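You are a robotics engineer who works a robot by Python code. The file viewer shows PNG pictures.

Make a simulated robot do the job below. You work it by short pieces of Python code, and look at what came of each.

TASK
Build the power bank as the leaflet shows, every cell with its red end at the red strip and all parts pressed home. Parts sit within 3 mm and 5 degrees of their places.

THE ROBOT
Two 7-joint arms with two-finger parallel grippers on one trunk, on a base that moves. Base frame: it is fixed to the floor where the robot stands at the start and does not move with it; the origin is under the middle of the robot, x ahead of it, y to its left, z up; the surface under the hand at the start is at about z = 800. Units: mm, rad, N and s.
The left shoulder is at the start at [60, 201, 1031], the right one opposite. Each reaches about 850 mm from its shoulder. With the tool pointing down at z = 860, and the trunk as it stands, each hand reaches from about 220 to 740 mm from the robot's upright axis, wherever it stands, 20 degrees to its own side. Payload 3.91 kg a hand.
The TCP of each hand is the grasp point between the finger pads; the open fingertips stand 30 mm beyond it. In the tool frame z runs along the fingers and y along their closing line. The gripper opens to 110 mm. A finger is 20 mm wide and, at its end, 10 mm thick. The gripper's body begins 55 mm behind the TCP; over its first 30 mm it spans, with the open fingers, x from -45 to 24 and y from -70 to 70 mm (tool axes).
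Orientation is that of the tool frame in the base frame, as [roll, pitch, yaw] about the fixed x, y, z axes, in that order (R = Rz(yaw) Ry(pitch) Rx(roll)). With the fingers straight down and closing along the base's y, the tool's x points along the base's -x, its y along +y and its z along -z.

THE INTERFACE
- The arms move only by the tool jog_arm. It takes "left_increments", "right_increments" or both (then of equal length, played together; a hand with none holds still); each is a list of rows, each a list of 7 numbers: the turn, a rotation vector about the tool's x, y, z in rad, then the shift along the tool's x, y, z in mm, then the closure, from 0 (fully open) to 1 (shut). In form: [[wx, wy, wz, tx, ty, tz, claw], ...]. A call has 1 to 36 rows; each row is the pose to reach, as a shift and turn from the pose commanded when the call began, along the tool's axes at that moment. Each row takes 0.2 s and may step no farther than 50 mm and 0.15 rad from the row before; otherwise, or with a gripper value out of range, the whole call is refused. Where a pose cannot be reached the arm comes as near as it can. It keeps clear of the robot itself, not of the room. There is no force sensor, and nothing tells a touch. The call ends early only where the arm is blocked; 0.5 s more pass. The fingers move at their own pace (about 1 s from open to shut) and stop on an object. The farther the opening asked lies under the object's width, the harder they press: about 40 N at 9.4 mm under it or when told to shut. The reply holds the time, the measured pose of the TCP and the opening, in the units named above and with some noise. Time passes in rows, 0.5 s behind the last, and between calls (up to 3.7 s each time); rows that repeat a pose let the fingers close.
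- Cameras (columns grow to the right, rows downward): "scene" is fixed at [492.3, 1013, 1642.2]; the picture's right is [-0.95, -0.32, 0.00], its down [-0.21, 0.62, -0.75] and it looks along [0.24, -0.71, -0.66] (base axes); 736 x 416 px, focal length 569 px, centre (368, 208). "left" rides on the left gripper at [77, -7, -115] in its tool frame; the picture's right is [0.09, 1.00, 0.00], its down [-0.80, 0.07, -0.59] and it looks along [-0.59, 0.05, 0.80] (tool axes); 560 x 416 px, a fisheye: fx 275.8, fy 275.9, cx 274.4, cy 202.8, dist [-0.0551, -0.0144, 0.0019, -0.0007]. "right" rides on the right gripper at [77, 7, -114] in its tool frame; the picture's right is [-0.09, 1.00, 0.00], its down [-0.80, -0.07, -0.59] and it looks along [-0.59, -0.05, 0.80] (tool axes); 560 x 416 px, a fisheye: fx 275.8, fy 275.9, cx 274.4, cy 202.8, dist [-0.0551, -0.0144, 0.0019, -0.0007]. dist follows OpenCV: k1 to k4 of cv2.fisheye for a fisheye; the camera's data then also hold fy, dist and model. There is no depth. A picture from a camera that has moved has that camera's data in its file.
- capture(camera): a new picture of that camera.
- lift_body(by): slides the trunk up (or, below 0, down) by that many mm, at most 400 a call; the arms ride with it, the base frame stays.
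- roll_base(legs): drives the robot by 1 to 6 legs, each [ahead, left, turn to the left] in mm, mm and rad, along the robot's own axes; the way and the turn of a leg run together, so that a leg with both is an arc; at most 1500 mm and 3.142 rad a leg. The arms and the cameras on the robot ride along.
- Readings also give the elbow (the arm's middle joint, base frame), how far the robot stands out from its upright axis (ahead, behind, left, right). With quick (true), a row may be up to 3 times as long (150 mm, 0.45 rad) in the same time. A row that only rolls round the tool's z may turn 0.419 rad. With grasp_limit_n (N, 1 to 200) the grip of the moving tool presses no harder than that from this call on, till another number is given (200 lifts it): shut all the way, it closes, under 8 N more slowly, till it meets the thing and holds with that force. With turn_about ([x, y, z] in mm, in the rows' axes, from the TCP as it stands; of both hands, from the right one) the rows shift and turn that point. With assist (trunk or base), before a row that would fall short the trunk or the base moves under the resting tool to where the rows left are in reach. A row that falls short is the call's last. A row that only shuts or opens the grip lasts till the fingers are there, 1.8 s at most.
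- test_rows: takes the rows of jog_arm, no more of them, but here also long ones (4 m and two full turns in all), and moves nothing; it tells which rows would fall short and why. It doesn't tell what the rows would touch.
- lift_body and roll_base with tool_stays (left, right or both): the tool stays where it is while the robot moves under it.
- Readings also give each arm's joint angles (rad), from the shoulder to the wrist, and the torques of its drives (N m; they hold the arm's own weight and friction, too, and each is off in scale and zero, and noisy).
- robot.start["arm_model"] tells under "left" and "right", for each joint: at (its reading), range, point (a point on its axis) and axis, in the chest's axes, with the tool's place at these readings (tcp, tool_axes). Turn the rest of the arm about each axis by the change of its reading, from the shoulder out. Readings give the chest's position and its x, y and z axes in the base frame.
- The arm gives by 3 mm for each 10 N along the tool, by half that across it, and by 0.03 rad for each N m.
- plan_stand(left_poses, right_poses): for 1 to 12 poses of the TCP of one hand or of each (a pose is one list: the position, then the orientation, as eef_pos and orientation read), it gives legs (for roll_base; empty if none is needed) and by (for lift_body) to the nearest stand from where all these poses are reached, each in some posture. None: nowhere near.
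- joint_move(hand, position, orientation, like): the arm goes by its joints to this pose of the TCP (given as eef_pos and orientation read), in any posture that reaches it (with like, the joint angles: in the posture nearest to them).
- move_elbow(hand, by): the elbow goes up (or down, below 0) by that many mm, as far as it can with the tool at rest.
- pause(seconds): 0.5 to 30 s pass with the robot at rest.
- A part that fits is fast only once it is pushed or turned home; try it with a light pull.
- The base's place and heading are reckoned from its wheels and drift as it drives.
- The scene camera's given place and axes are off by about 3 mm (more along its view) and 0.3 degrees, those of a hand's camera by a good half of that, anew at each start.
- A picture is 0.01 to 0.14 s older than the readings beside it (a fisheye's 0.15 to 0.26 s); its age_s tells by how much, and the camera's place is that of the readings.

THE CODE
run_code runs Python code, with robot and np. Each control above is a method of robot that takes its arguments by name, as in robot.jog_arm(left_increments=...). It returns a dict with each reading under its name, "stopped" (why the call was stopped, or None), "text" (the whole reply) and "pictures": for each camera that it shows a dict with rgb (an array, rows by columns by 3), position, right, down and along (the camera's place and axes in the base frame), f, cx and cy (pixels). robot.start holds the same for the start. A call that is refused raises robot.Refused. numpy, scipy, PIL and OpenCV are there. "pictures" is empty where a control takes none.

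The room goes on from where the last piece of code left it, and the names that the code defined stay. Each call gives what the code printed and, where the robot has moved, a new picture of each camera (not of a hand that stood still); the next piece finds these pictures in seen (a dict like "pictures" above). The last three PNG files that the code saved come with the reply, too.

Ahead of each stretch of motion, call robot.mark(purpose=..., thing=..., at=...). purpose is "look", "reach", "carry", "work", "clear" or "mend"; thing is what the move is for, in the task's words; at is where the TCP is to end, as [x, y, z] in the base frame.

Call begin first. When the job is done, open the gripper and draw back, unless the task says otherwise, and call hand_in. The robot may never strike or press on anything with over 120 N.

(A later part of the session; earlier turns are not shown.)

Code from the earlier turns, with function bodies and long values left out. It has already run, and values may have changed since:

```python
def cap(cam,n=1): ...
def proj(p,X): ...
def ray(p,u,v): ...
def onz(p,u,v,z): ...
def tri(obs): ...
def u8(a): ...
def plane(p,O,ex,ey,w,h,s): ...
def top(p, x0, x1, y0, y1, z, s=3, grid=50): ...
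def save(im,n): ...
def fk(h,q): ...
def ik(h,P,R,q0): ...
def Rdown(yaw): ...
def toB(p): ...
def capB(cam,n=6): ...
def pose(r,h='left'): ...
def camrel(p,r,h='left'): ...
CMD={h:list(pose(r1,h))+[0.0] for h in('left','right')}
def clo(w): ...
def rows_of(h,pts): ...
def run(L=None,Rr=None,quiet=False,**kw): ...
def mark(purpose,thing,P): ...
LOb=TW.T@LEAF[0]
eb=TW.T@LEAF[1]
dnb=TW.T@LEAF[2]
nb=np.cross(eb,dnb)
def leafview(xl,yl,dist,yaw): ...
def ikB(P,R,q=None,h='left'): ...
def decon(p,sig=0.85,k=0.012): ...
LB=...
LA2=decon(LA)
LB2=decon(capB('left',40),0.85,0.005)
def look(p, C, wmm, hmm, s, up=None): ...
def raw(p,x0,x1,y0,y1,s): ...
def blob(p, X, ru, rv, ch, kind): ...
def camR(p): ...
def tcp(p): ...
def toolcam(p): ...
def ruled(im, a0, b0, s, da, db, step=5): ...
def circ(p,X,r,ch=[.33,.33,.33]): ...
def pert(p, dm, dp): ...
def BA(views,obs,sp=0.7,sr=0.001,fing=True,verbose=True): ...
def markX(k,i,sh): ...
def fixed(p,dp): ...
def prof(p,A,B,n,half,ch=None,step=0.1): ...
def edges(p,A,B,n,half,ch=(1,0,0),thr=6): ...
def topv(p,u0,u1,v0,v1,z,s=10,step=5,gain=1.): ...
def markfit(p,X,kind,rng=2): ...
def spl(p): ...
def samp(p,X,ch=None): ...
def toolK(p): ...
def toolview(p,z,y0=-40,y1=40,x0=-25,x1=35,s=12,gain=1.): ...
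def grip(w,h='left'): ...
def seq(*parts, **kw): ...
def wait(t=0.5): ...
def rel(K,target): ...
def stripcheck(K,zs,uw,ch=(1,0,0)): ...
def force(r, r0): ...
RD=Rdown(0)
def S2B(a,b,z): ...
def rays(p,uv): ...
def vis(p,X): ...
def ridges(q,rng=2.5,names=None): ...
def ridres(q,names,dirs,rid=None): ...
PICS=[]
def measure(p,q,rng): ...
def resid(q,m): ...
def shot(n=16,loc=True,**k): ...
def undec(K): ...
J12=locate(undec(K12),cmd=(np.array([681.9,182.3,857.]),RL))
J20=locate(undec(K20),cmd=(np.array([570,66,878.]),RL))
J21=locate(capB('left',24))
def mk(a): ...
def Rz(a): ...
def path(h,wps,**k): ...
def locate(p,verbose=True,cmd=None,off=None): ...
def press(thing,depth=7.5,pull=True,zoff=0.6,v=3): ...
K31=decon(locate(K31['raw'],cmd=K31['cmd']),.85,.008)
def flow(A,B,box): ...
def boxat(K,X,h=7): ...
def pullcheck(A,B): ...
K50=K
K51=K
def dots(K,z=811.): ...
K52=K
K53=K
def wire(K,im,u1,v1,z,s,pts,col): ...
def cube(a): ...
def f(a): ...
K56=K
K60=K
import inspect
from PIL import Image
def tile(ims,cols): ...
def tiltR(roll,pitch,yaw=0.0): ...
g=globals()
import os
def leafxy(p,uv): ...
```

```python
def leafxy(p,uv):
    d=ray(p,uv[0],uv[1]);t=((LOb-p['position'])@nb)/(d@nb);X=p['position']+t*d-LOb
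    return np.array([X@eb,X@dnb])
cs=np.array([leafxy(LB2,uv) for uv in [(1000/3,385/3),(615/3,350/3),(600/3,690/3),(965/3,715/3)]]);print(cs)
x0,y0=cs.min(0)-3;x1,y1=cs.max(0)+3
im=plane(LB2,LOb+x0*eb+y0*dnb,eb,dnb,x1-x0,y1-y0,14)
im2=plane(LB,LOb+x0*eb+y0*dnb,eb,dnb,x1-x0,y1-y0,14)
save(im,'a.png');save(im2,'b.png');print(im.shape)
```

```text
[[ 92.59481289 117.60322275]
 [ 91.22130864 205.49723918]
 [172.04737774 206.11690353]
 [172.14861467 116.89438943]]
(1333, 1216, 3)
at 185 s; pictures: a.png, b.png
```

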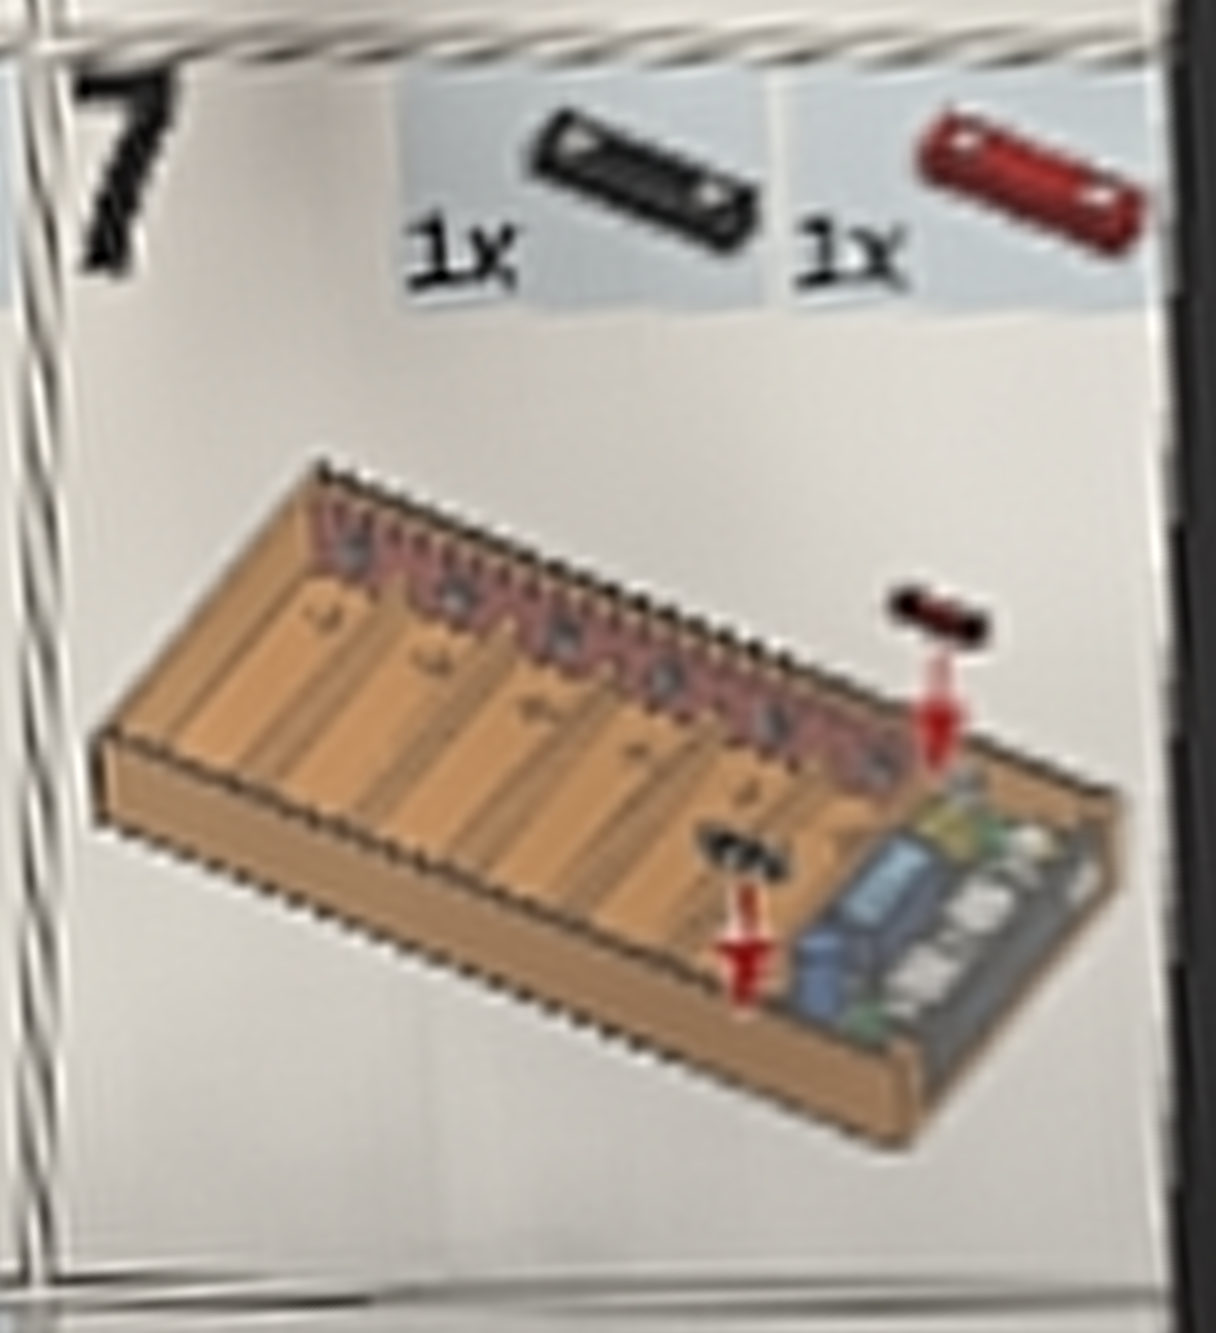

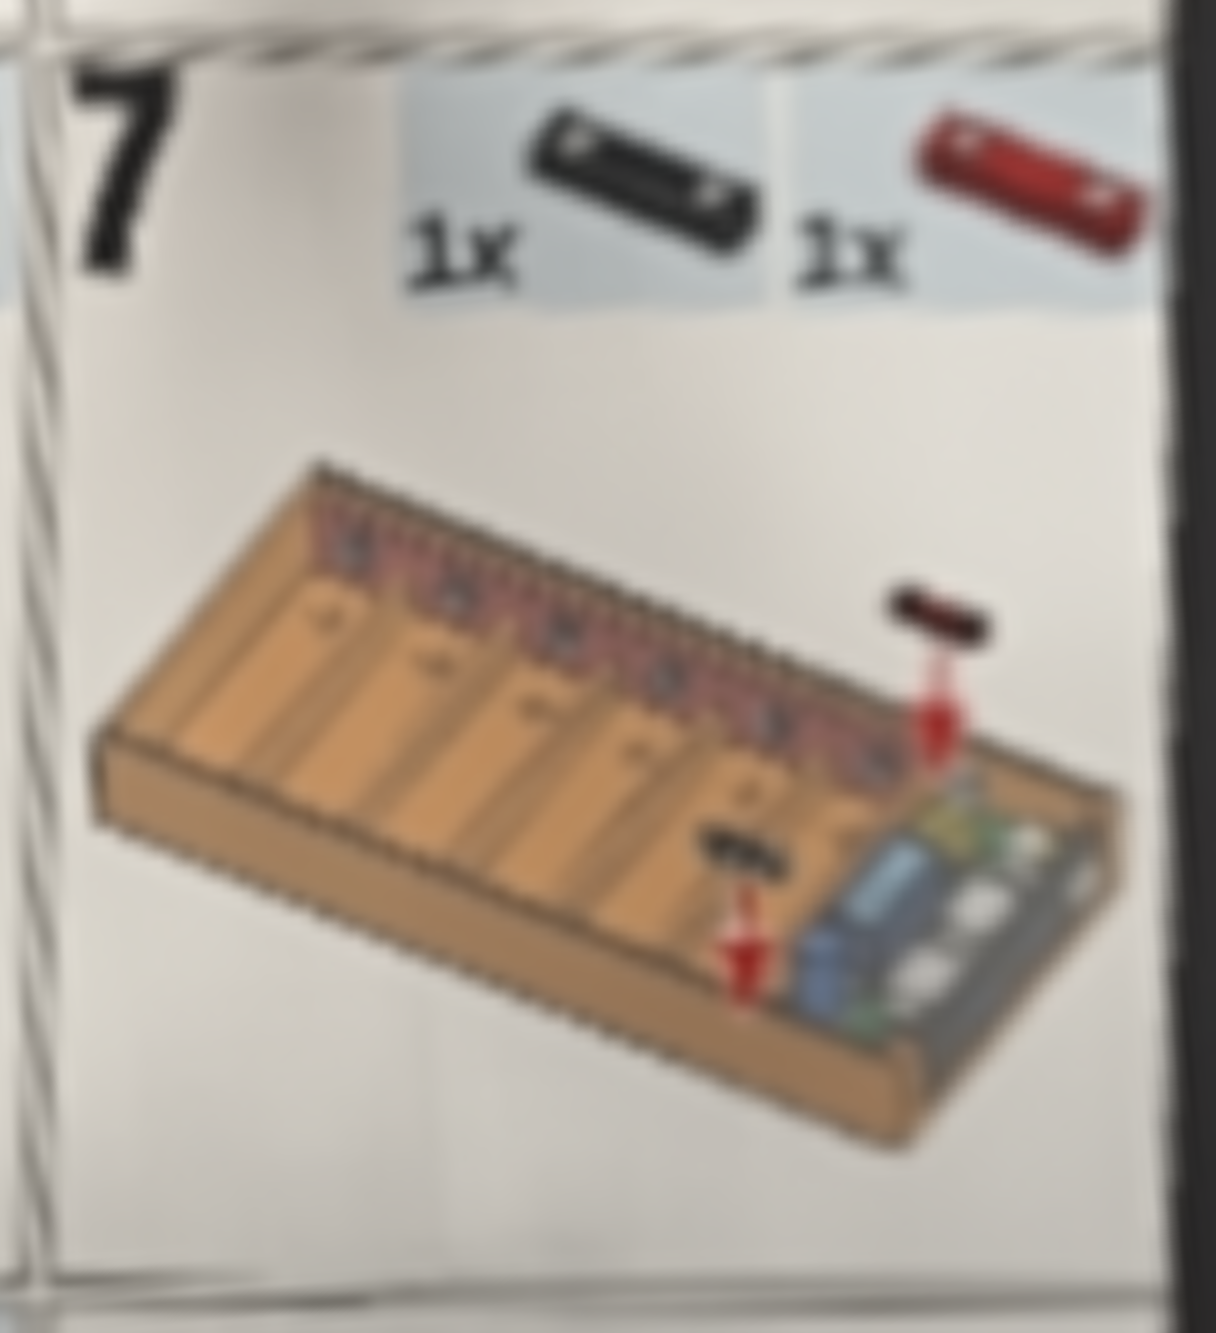

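```python
cands=[('J20',J20),('J21',J21),('K31',K31),('K50',K50),('K51',K51),('K52',K52),('K53',K53),('K56',K56),('J12',J12),('K60',K60),('last',PICS[-1]),('p32',PICS[32]),('p6',PICS[6]),('p0',PICS[0])]
ims=[]
for n_,p_ in cands:
    ok=vis(p_,np.array([683,16,811.])),vis(p_,np.array([683,-24.5,811.]))
    print(n_,ok,np.round(p_['position']))
    ims.append(topv(p_,670,696,-42,34,811,s=6,gain=1.1))
save(tile(ims,3),'a.png')
```

```text
J20 (np.True_, np.False_) [566. 143. 994.]
J21 (np.False_, np.False_) [478.  15. 981.]
K31 (np.False_, np.False_) [472. -22. 976.]
K50 (np.True_, np.True_) [708.   1. 975.]
K51 (np.True_, np.True_) [710.  -4. 957.]
K52 (np.True_, np.True_) [711.  -3. 956.]
K53 (np.False_, np.False_) [508. 104. 982.]
K56 (np.False_, np.True_) [511. 107. 993.]
J12 (np.False_, np.False_) [679. 260. 971.]
K60 (np.True_, np.False_) [648. 157. 972.]
last (np.False_, np.False_) [579. 191. 975.]
p32 (np.False_, np.False_) [507.  96. 977.]
p6 (np.False_, np.False_) [472. -22. 976.]
p0 (np.False_, np.False_) [477.   6. 955.]
at 185 s; pictures: a.png
```

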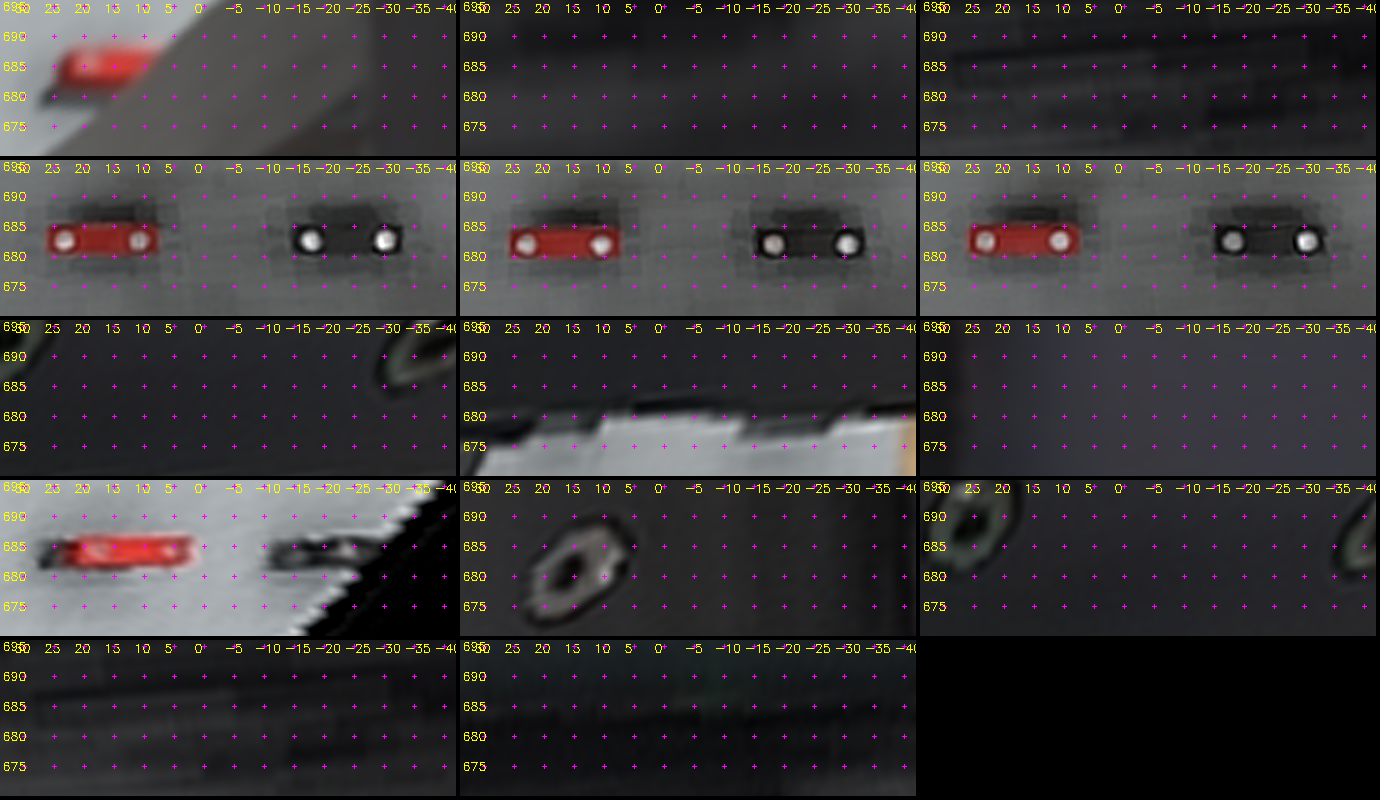

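```python
A=CMD['left'][0].copy()
B=np.array([679.3-1.5,-23.2-1.0,857])
mark('reach','black lead',B-[0,0,12])
run(path('left',[dict(P=[A[0],A[1],874],v=14),dict(P=[630,50,885],R=Rdown(-np.pi/4),c=clo(28)),dict(P=B+[0,0,8],R=RD),dict(P=B,v=12)],w=0.145))
r0=wait()
OFF=np.array([1.5,1.0,0.3])
K=shot(16,loc=False);K70=K
print(K['P'])
save(topv(K,665,700,-45,35,816.5,s=12,gain=1.2),'a.png')
Image.fromarray(np.clip(K['rgb'],0,255).astype(np.uint8)).resize((1120,832),Image.BICUBIC).save('c.png')
```

```text
t 188.1 rows 15 cmd [677.8 -24.2 857. ] meas [677.5 -23.9 856.8] rot err [ 0.0046 -0.     -0.0016] open 28.2 tq [-4.76, -15.25, 2.46, -7.02, 0.0, 0.11, 0.05]
t 188.6 meas [677.5 -23.9 856.9] open 28.2 tq [-4.76, -15.57, 2.39, -6.69, 0.04, 0.21, 0.06]
[678.42643414 -24.49907204 856.49075787]
at 189 s; pictures: scene, left, a.png, c.png
```

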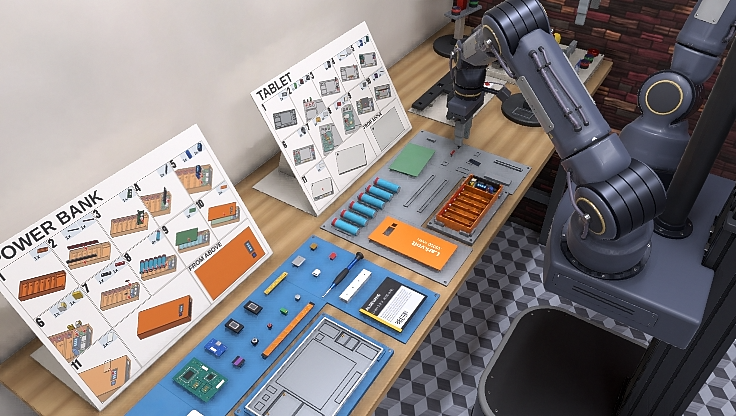

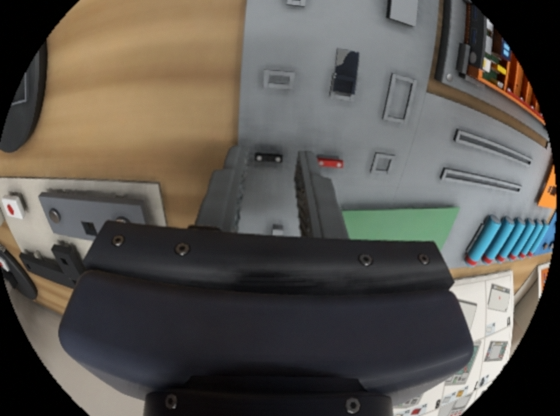

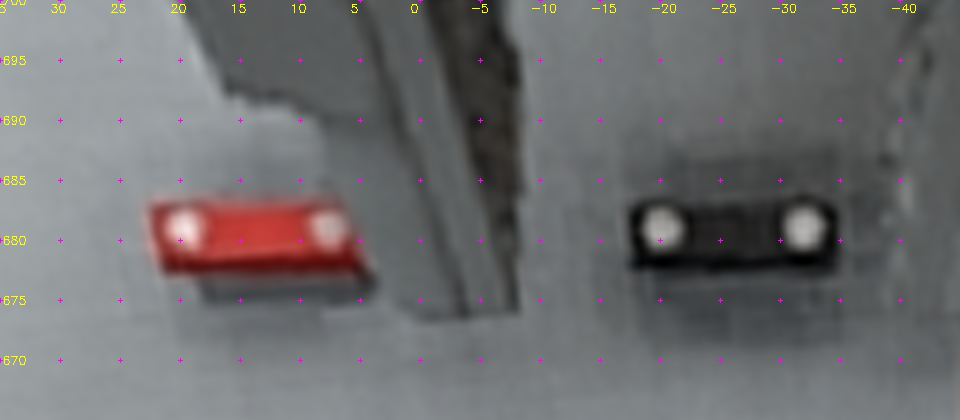

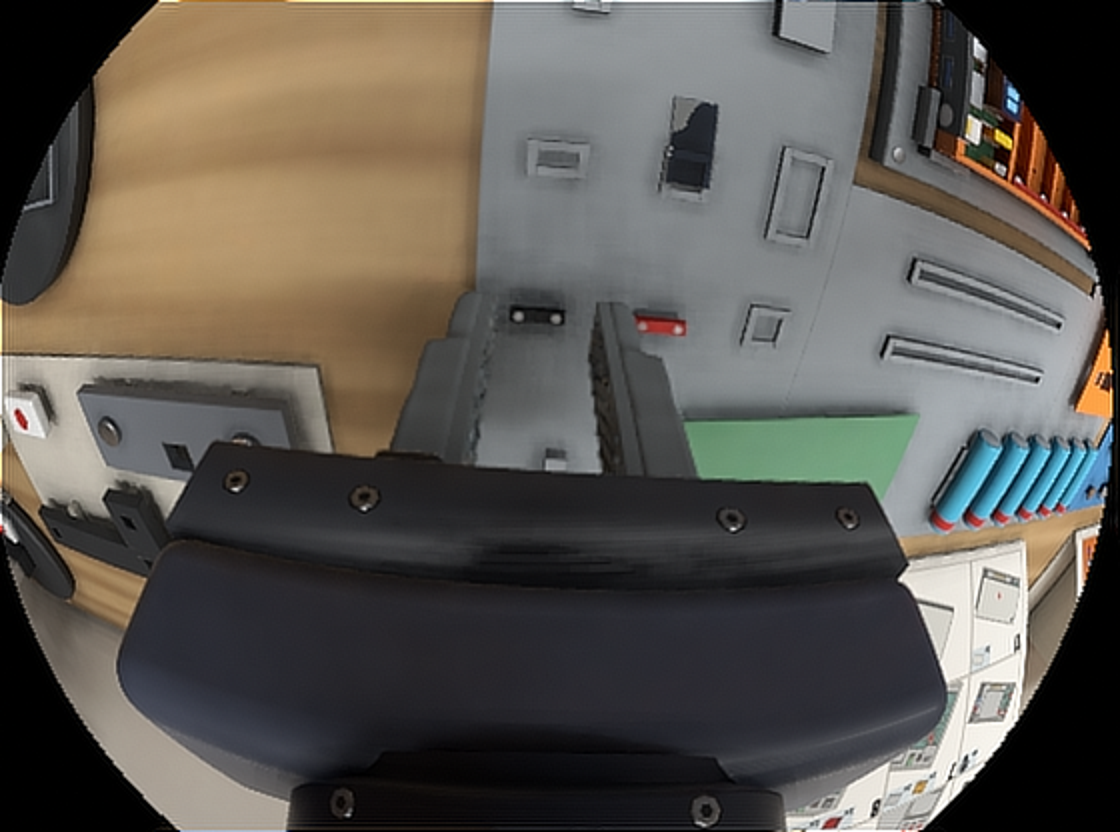

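```python
save(tile([topv(p_,595,700,-60,75,807.8,s=7,step=10,gain=g_) for p_,g_ in ((K70,1.2),(K50,1.5))],1),'a.png')
print(K50['P'],K50.get('cmd',[0])[0],K50.get('dp'),K51['P'],K52['P'])
```

```text
[630.94136511  -3.6301868  860.35265285] [630.  -6. 860.] [ 2.01039708  2.82579484  1.04668845 -0.03352627  0.01443006 -0.3580515 ] [633.26614513  -8.37183217 843.0129041 ] [633.9121282   -7.40892155 841.62072043]
at 189 s; pictures: a.png
```

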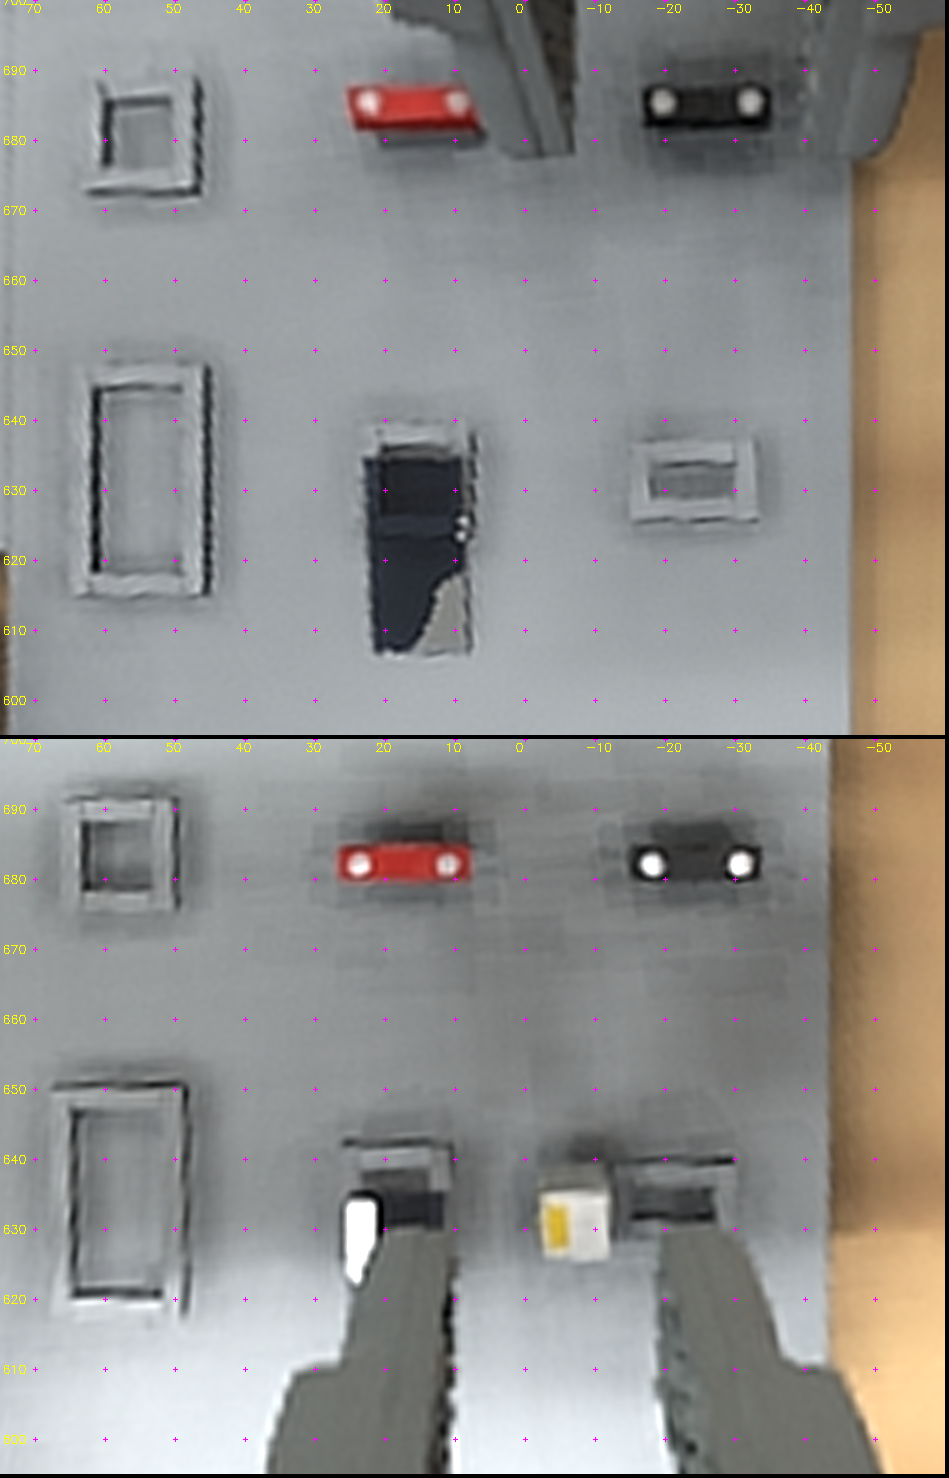

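```python
A=CMD['left'][0].copy()
B=np.array([A[0]-1.1,A[1]-1.5,843.8])
run(path('left',[dict(P=B,c=clo(22),v=7)]),quiet=True)
r=wait()
K=shot(16,loc=False);K71=K;print(K['P'])
save(toolview(K,28.1,y0=-25,y1=25,x0=-20,x1=20,s=18,gain=1.4),'a.png')
```

```text
t 190.1 meas [675.4 -24.9 844.5] open 21.8 tq [-4.8, -15.44, 2.42, -6.76, 0.05, 0.2, 0.06]
[676.56353709 -24.40573455 844.41012295]
at 190 s; pictures: scene, left, a.png
```

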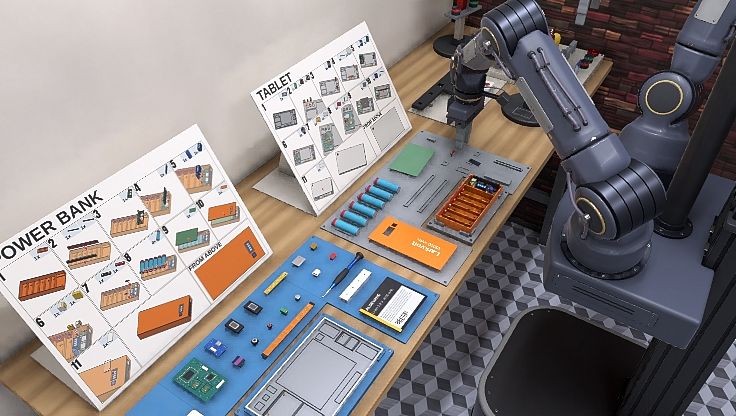

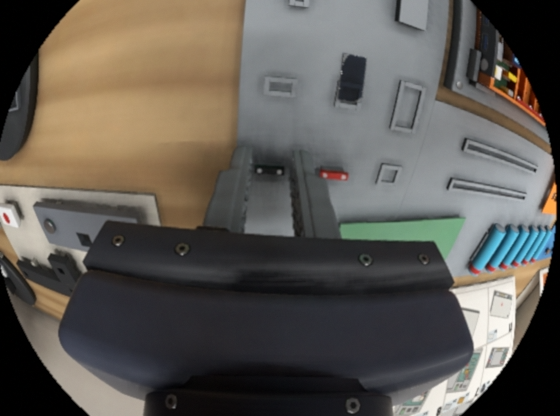

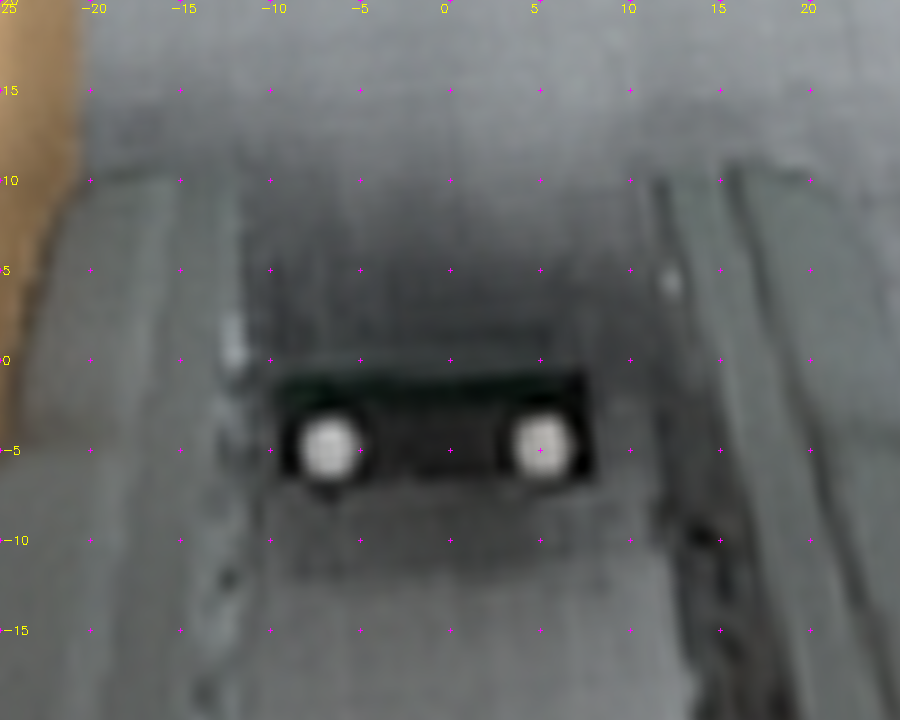

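```python
A=CMD['left'][0].copy()
B=A+[0,-0.6,-0.5]
R=CMD['left'][1]
run([(B,R,CMD['left'][2]),(B,R,1.0),(B,R,1.0)],grasp_limit_n=20)
r=wait()
K=shot(16,loc=False);K72=K;print(K['P'])
save(toolview(K,28.1,y0=-25,y1=25,x0=-20,x1=20,s=18,gain=1.4),'a.png')
```

```text
t 191.1 rows 3 cmd [676.7 -26.3 843.3] meas [676.2 -26.7 842.8] rot err [-0.0026  0.     -0.0026] open 17.0 tq [-4.81, -15.17, 2.39, -6.7, 0.05, 0.19, 0.08]
t 191.6 meas [676.2 -26.7 842.8] open 17.0 tq [-4.8, -15.41, 2.39, -6.68, 0.05, 0.17, 0.07]
[677.23009429 -26.217654   843.98328034]
at 192 s; pictures: scene, left, a.png
```

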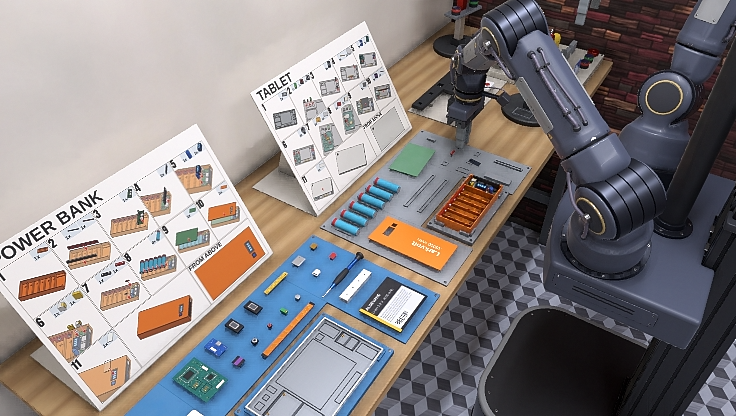

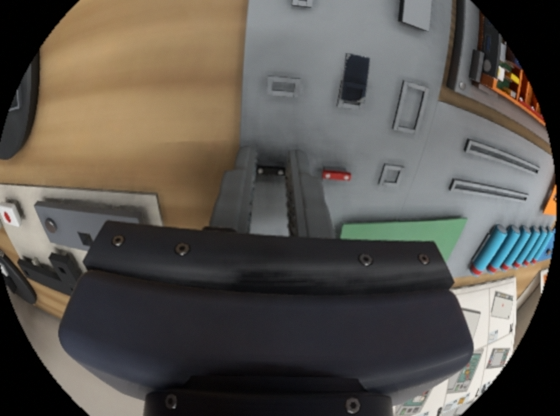

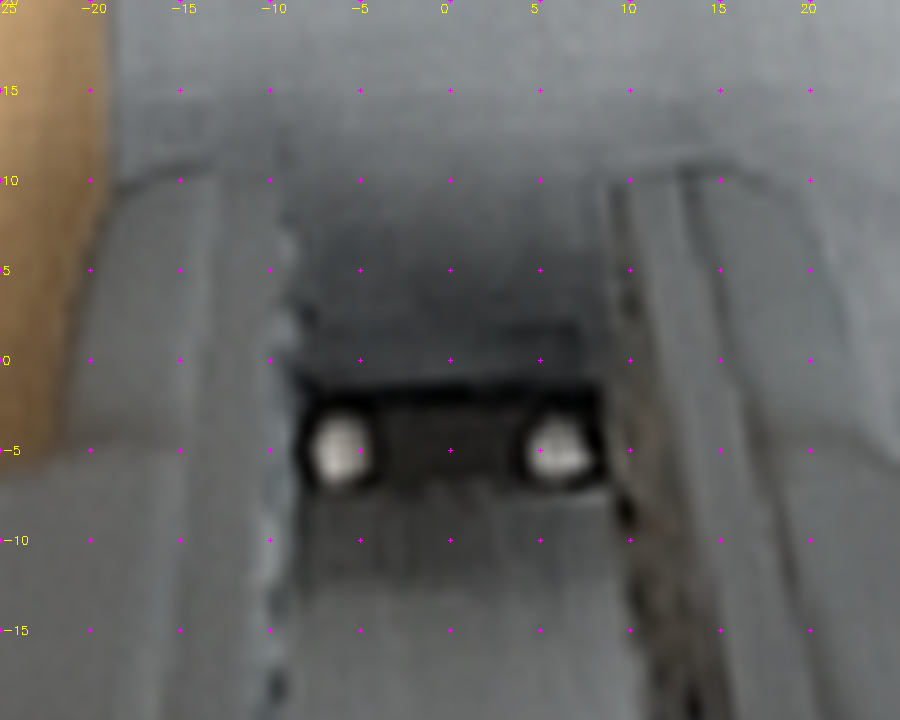

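```python
A=CMD['left'][0].copy()
OFF=np.array([2.3,1.3,0.5])
B=np.array([518.8,134.2,868.5])-OFF
mark('carry','black lead',B-[0,0,3])
run(path('left',[dict(P=A+[0,0,14],v=12),dict(P=[660,-8,880]),dict(P=[530,122,882]),dict(P=B+[0,0,6],v=20),dict(P=B,v=8)]))
r0=wait()
K=shot(16);K73=K
save(topv(K,508,545,110,160,835.5,s=18,gain=1.4),'a.png')
save(toolview(K,28.1,y0=-25,y1=25,x0=-20,x1=20,s=18,gain=1.4),'b.png')
```

```text
t 193.9 rows 10 cmd [516.5 132.9 868. ] meas [516.2 134.6 868.6] rot err [-0.0026  0.     -0.0006] open 17.0 tq [-3.14, -7.6, 1.5, -4.92, 0.01, 0.14, 0.1]
t 194.4 meas [516.2 134.4 868.7] open 17.0 tq [-2.59, -7.81, 1.68, -5.16, 0.05, 0.19, 0.06]
marks 7 ridges 22 P [520.01 136.06 868.41] sd [0.2  0.16 0.3 ] -cam [3.11 2.24 0.75] -cmd [3.51 3.16 0.41] rot [-0.1 -0.9 -3.3] cost 28.7
at 194 s; pictures: scene, left, a.png, b.png
```

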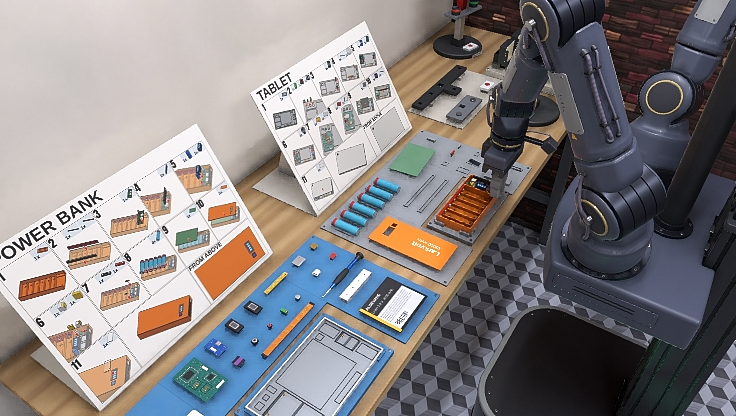

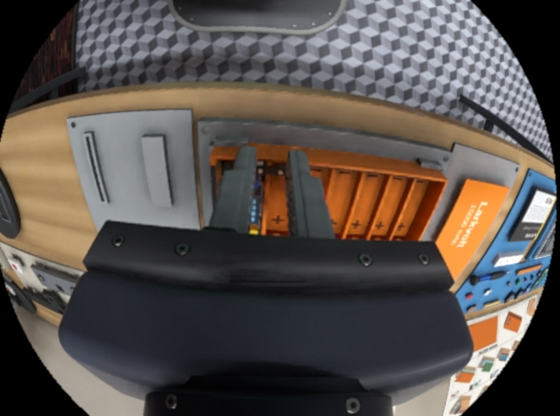

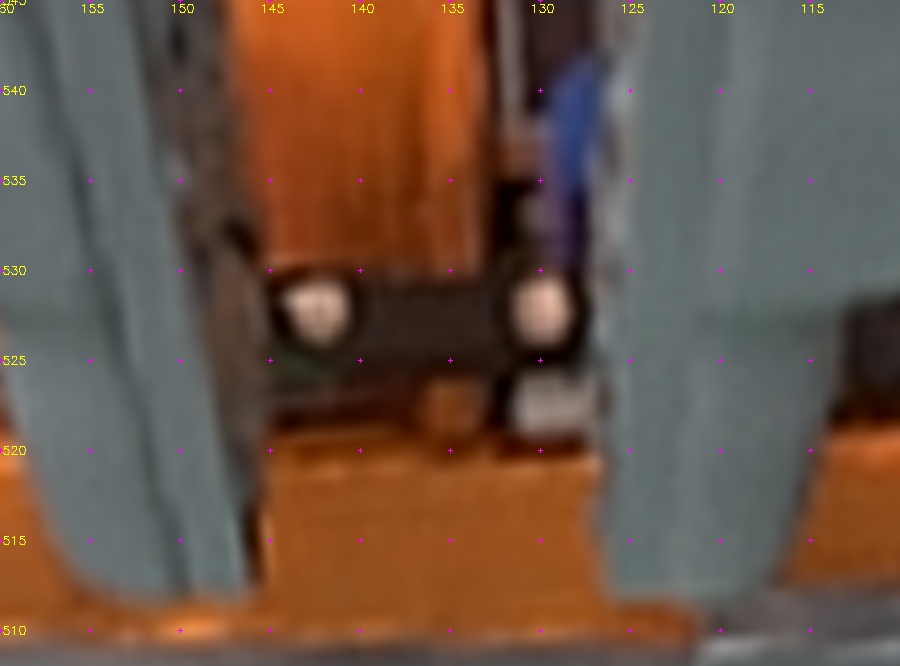

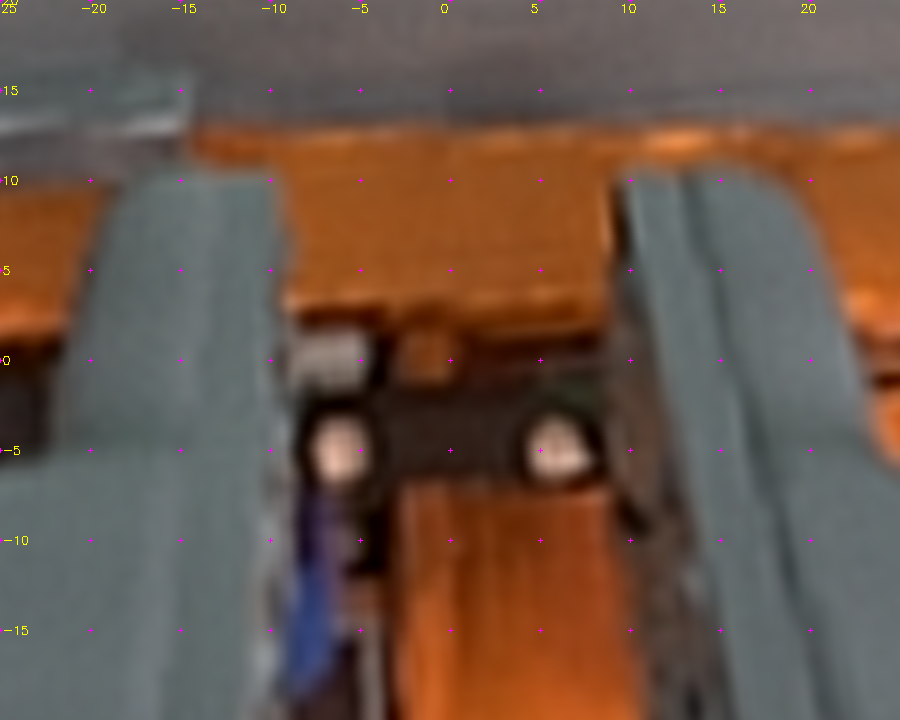

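```python
B=rel(K,[519.2,134.4,865.4])
seq([dict(P=B,v=2)],quiet=True)
r=wait();print('F',force(r,r0))
OFF=np.array([3.0,2.4,0.5])
K=shot(16);K74=K
save(topv(K,508,545,110,160,835.5,s=18,gain=1.4),'a.png')
```

```text
t 196.0 meas [514.9 131.4 865.5] open 17.0 tq [-2.69, -7.98, 1.63, -4.78, 0.08, 0.24, 0.07]
F [ 0.5 -0.1 -0. ]
marks 6 ridges 19 P [519.1  133.48 864.81] sd [0.25 0.21 0.37] -cam [ 3.27  2.44 -0.4 ] -cmd [ 3.41  2.24 -0.18] rot [ 0.4 -1.6 -4.5] cost 15.1
at 196 s; pictures: scene, left, a.png
```

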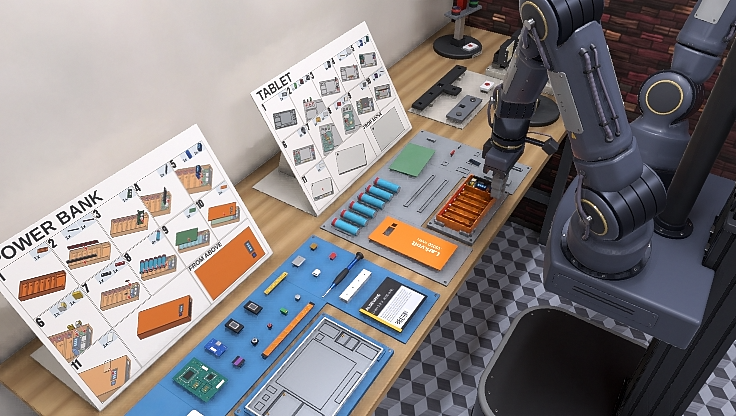

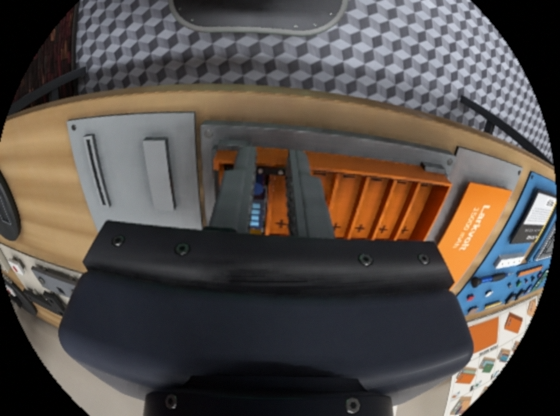

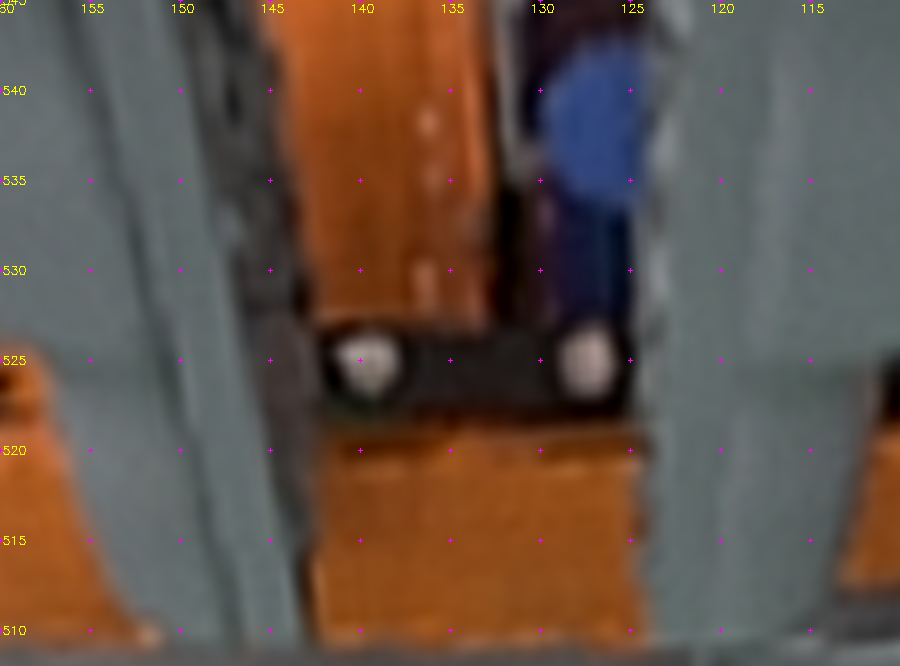

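```python
A=CMD['left'][0].copy();R=CMD['left'][1]
B=A+[0,0.9,0]
run([(B,R,1.0),(B,R,1.0),(B,R,clo(22)),(B,R,clo(22))],quiet=True)
r=wait();print('F',force(r,r0))
K=shot(16);K75=K
save(topv(K,508,545,110,160,833.4,s=18,gain=1.6),'a.png')
```

```text
t 197.6 meas [514.7 130.4 866.7] open 22.0 tq [-2.75, -7.75, 1.63, -5.01, 0.06, 0.18, 0.07]
F [0.1 0.1 0.4]
marks 6 ridges 19 P [518.86 134.23 865.77] sd [0.22 0.16 0.31] -cam [ 2.93  1.48 -0.14] -cmd [3.16 2.09 0.77] rot [ 0.8  1.  -3.3] cost 19.7
at 198 s; pictures: scene, left, a.png
```

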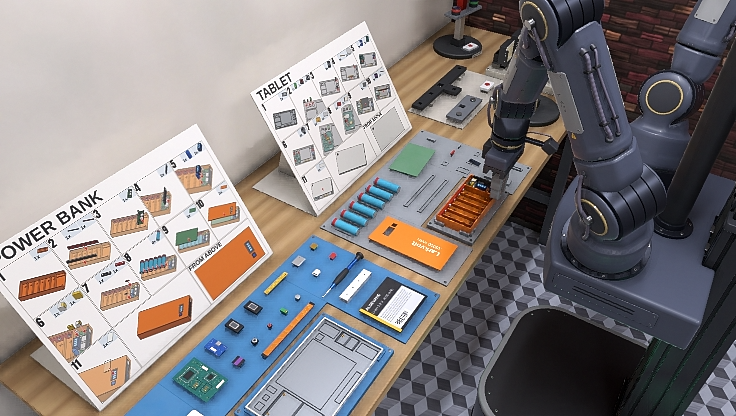

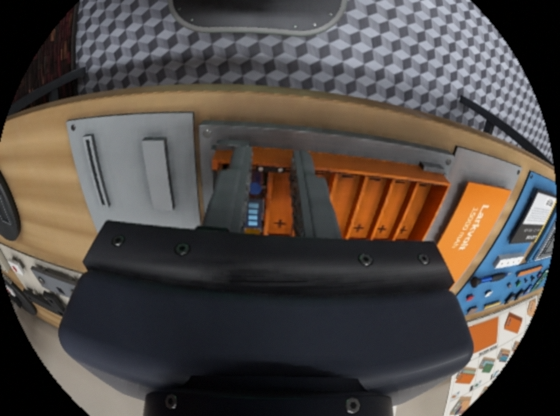

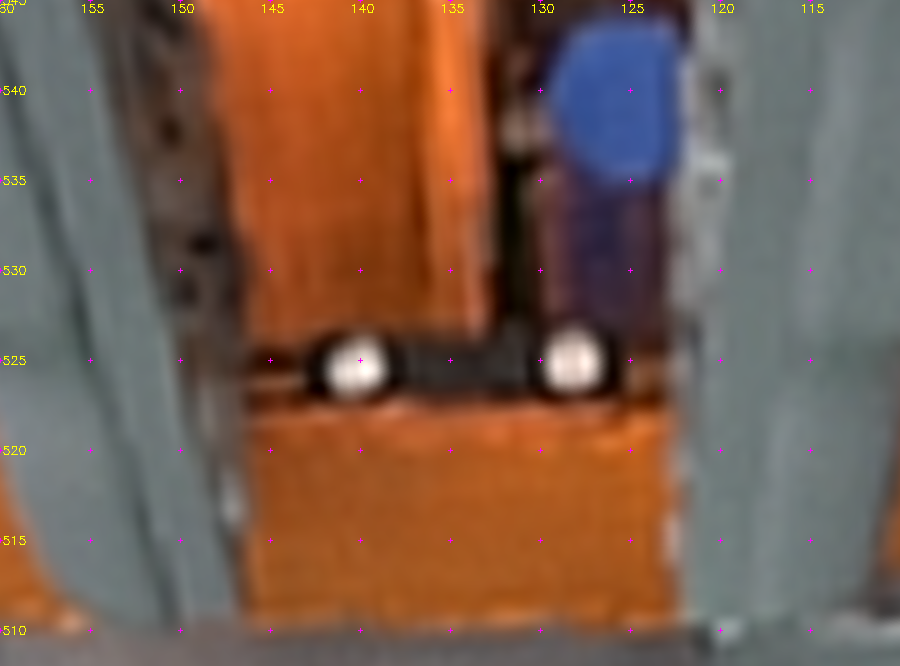

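```python
off=np.array([2.8,1.8,0.6])
B=np.array([532.6,142.4,867.0])-off
mark('work','black lead',B-[0,0,4])
A=CMD['left'][0].copy()
run(path('left',[dict(P=A+[0.5,3,4.5],c=1.0,v=5),dict(P=[A[0]+3,B[1],869.3],v=5),dict(P=B+[0,0,2],v=8),dict(P=B,v=4)]),quiet=True)
r0=wait()
K=shot(16);K76=K
save(topv(K,508,545,110,160,833.4,s=18,gain=1.6),'a.png')
```

```text
t 199.7 meas [528.6 140.9 867.7] open 0.2 tq [-2.9, -8.42, 1.7, -5.02, 0.05, 0.2, 0.08]
marks 9 ridges 25 P [532.81 142.25 866.73] sd [0.17 0.18 0.32] -cam [ 3.22  2.51 -0.7 ] -cmd [3.01 1.65 0.33] rot [ 0.6  3.5 -0.7] cost 8.3
at 200 s; pictures: scene, left, a.png
```

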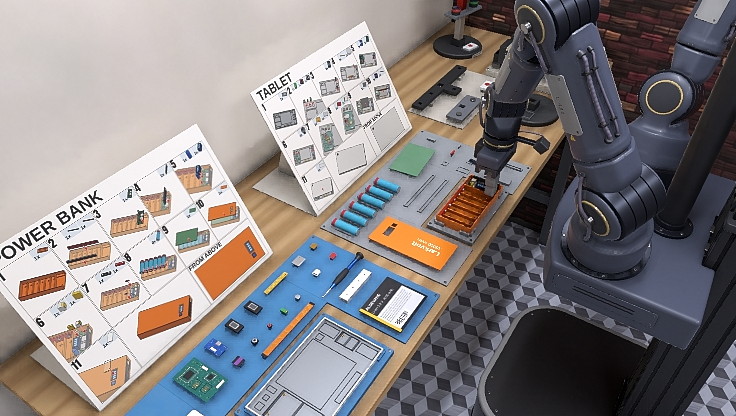

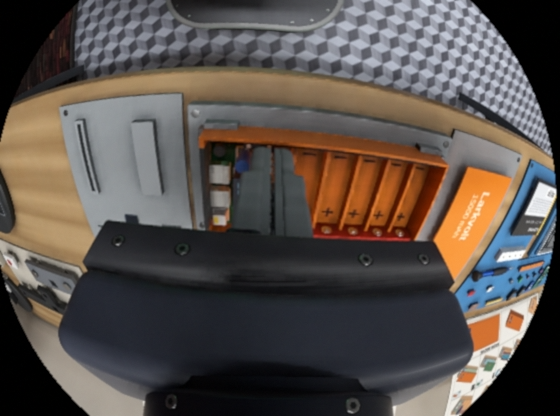

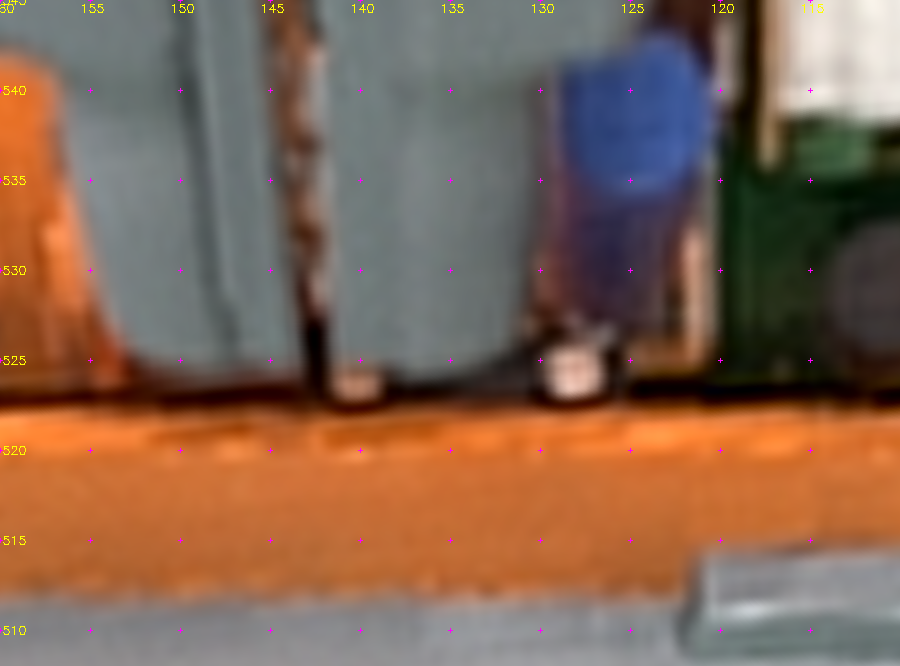

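```python
A=CMD['left'][0].copy()
B=np.array([A[0]-0.6,A[1],854.0])
seq([dict(P=[B[0],B[1],863.5],v=3),dict(P=B,v=3.5)],quiet=True)
r=wait();print('F',force(r,r0))
K=shot(16);K77=K
save(topv(K,508,545,110,160,833.4,s=18,gain=1.6),'a.png')
```

```text
t 201.7 meas [528.9 139.7 863.1] open 0.2 tq [-0.81, -2.03, -0.02, -1.8, -0.05, -0.09, 0.06]
F [-1.   1.  24.6]
marks 7 ridges 24 P [532.71 142.42 862.37] sd [0.18 0.16 0.31] -cam [3.66 1.79 0.33] -cmd [3.51 1.82 8.37] rot [-3.6  5.9 -3.8] cost 7.5
at 202 s; pictures: scene, left, a.png
```

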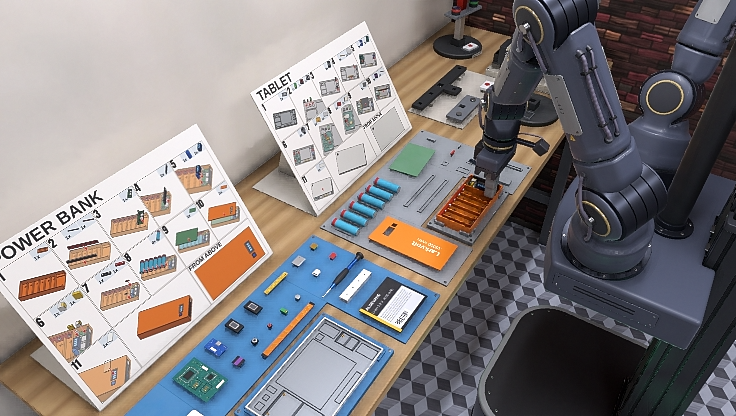

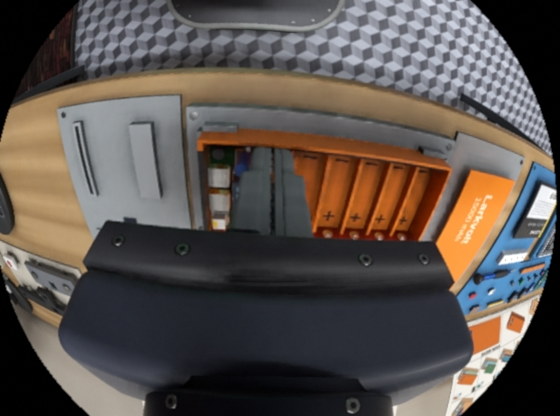

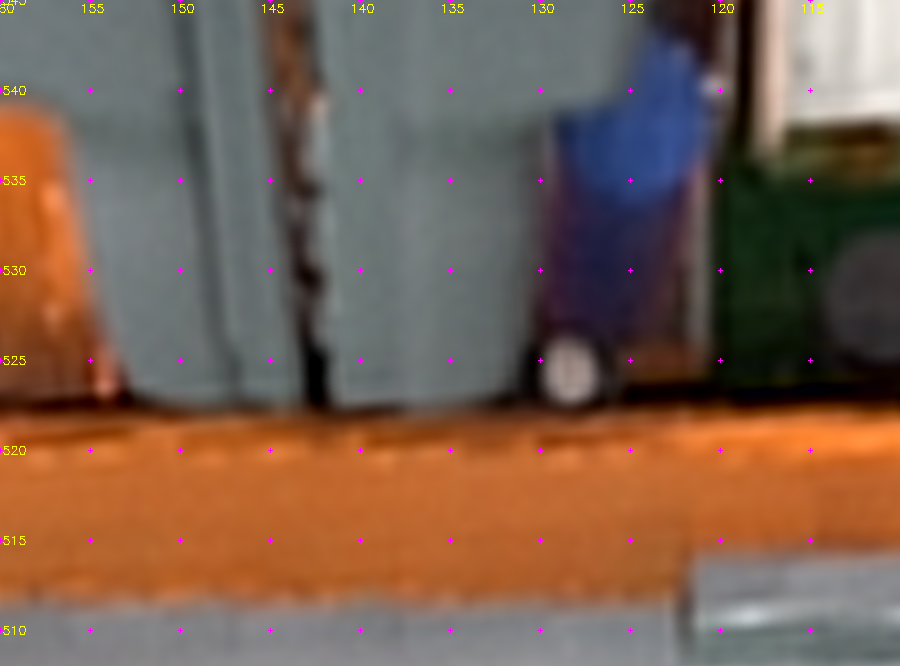

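```python
A=CMD['left'][0].copy()
B=np.array([673.4,13.3,843.5])
mark('reach','red lead',B)
run(path('left',[dict(P=[A[0],A[1],874],v=14),dict(P=[560,125,882],c=clo(23)),dict(P=[665,25,875]),dict(P=B+[0,0,14],v=25),dict(P=B,v=8)]))
r0=wait()
K=shot(16,loc=False);K78=K;print(K['P'])
save(toolview(K,28.1,y0=-25,y1=25,x0=-20,x1=20,s=18,gain=1.4),'a.png')
```

```text
t 204.0 rows 10 cmd [673.4  13.3 843.5] meas [672.5  14.9 844.8] rot err [ 0.0026  0.001  -0.0026] open 23.3 tq [-4.49, -14.87, 2.29, -6.16, -0.01, 0.1, 0.11]
t 204.5 meas [672.5  15.  845. ] open 23.3 tq [-4.77, -14.84, 2.47, -6.36, 0.04, 0.18, 0.07]
[673.53559314  14.62427289 843.53975537]
at 205 s; pictures: scene, left, a.png
```

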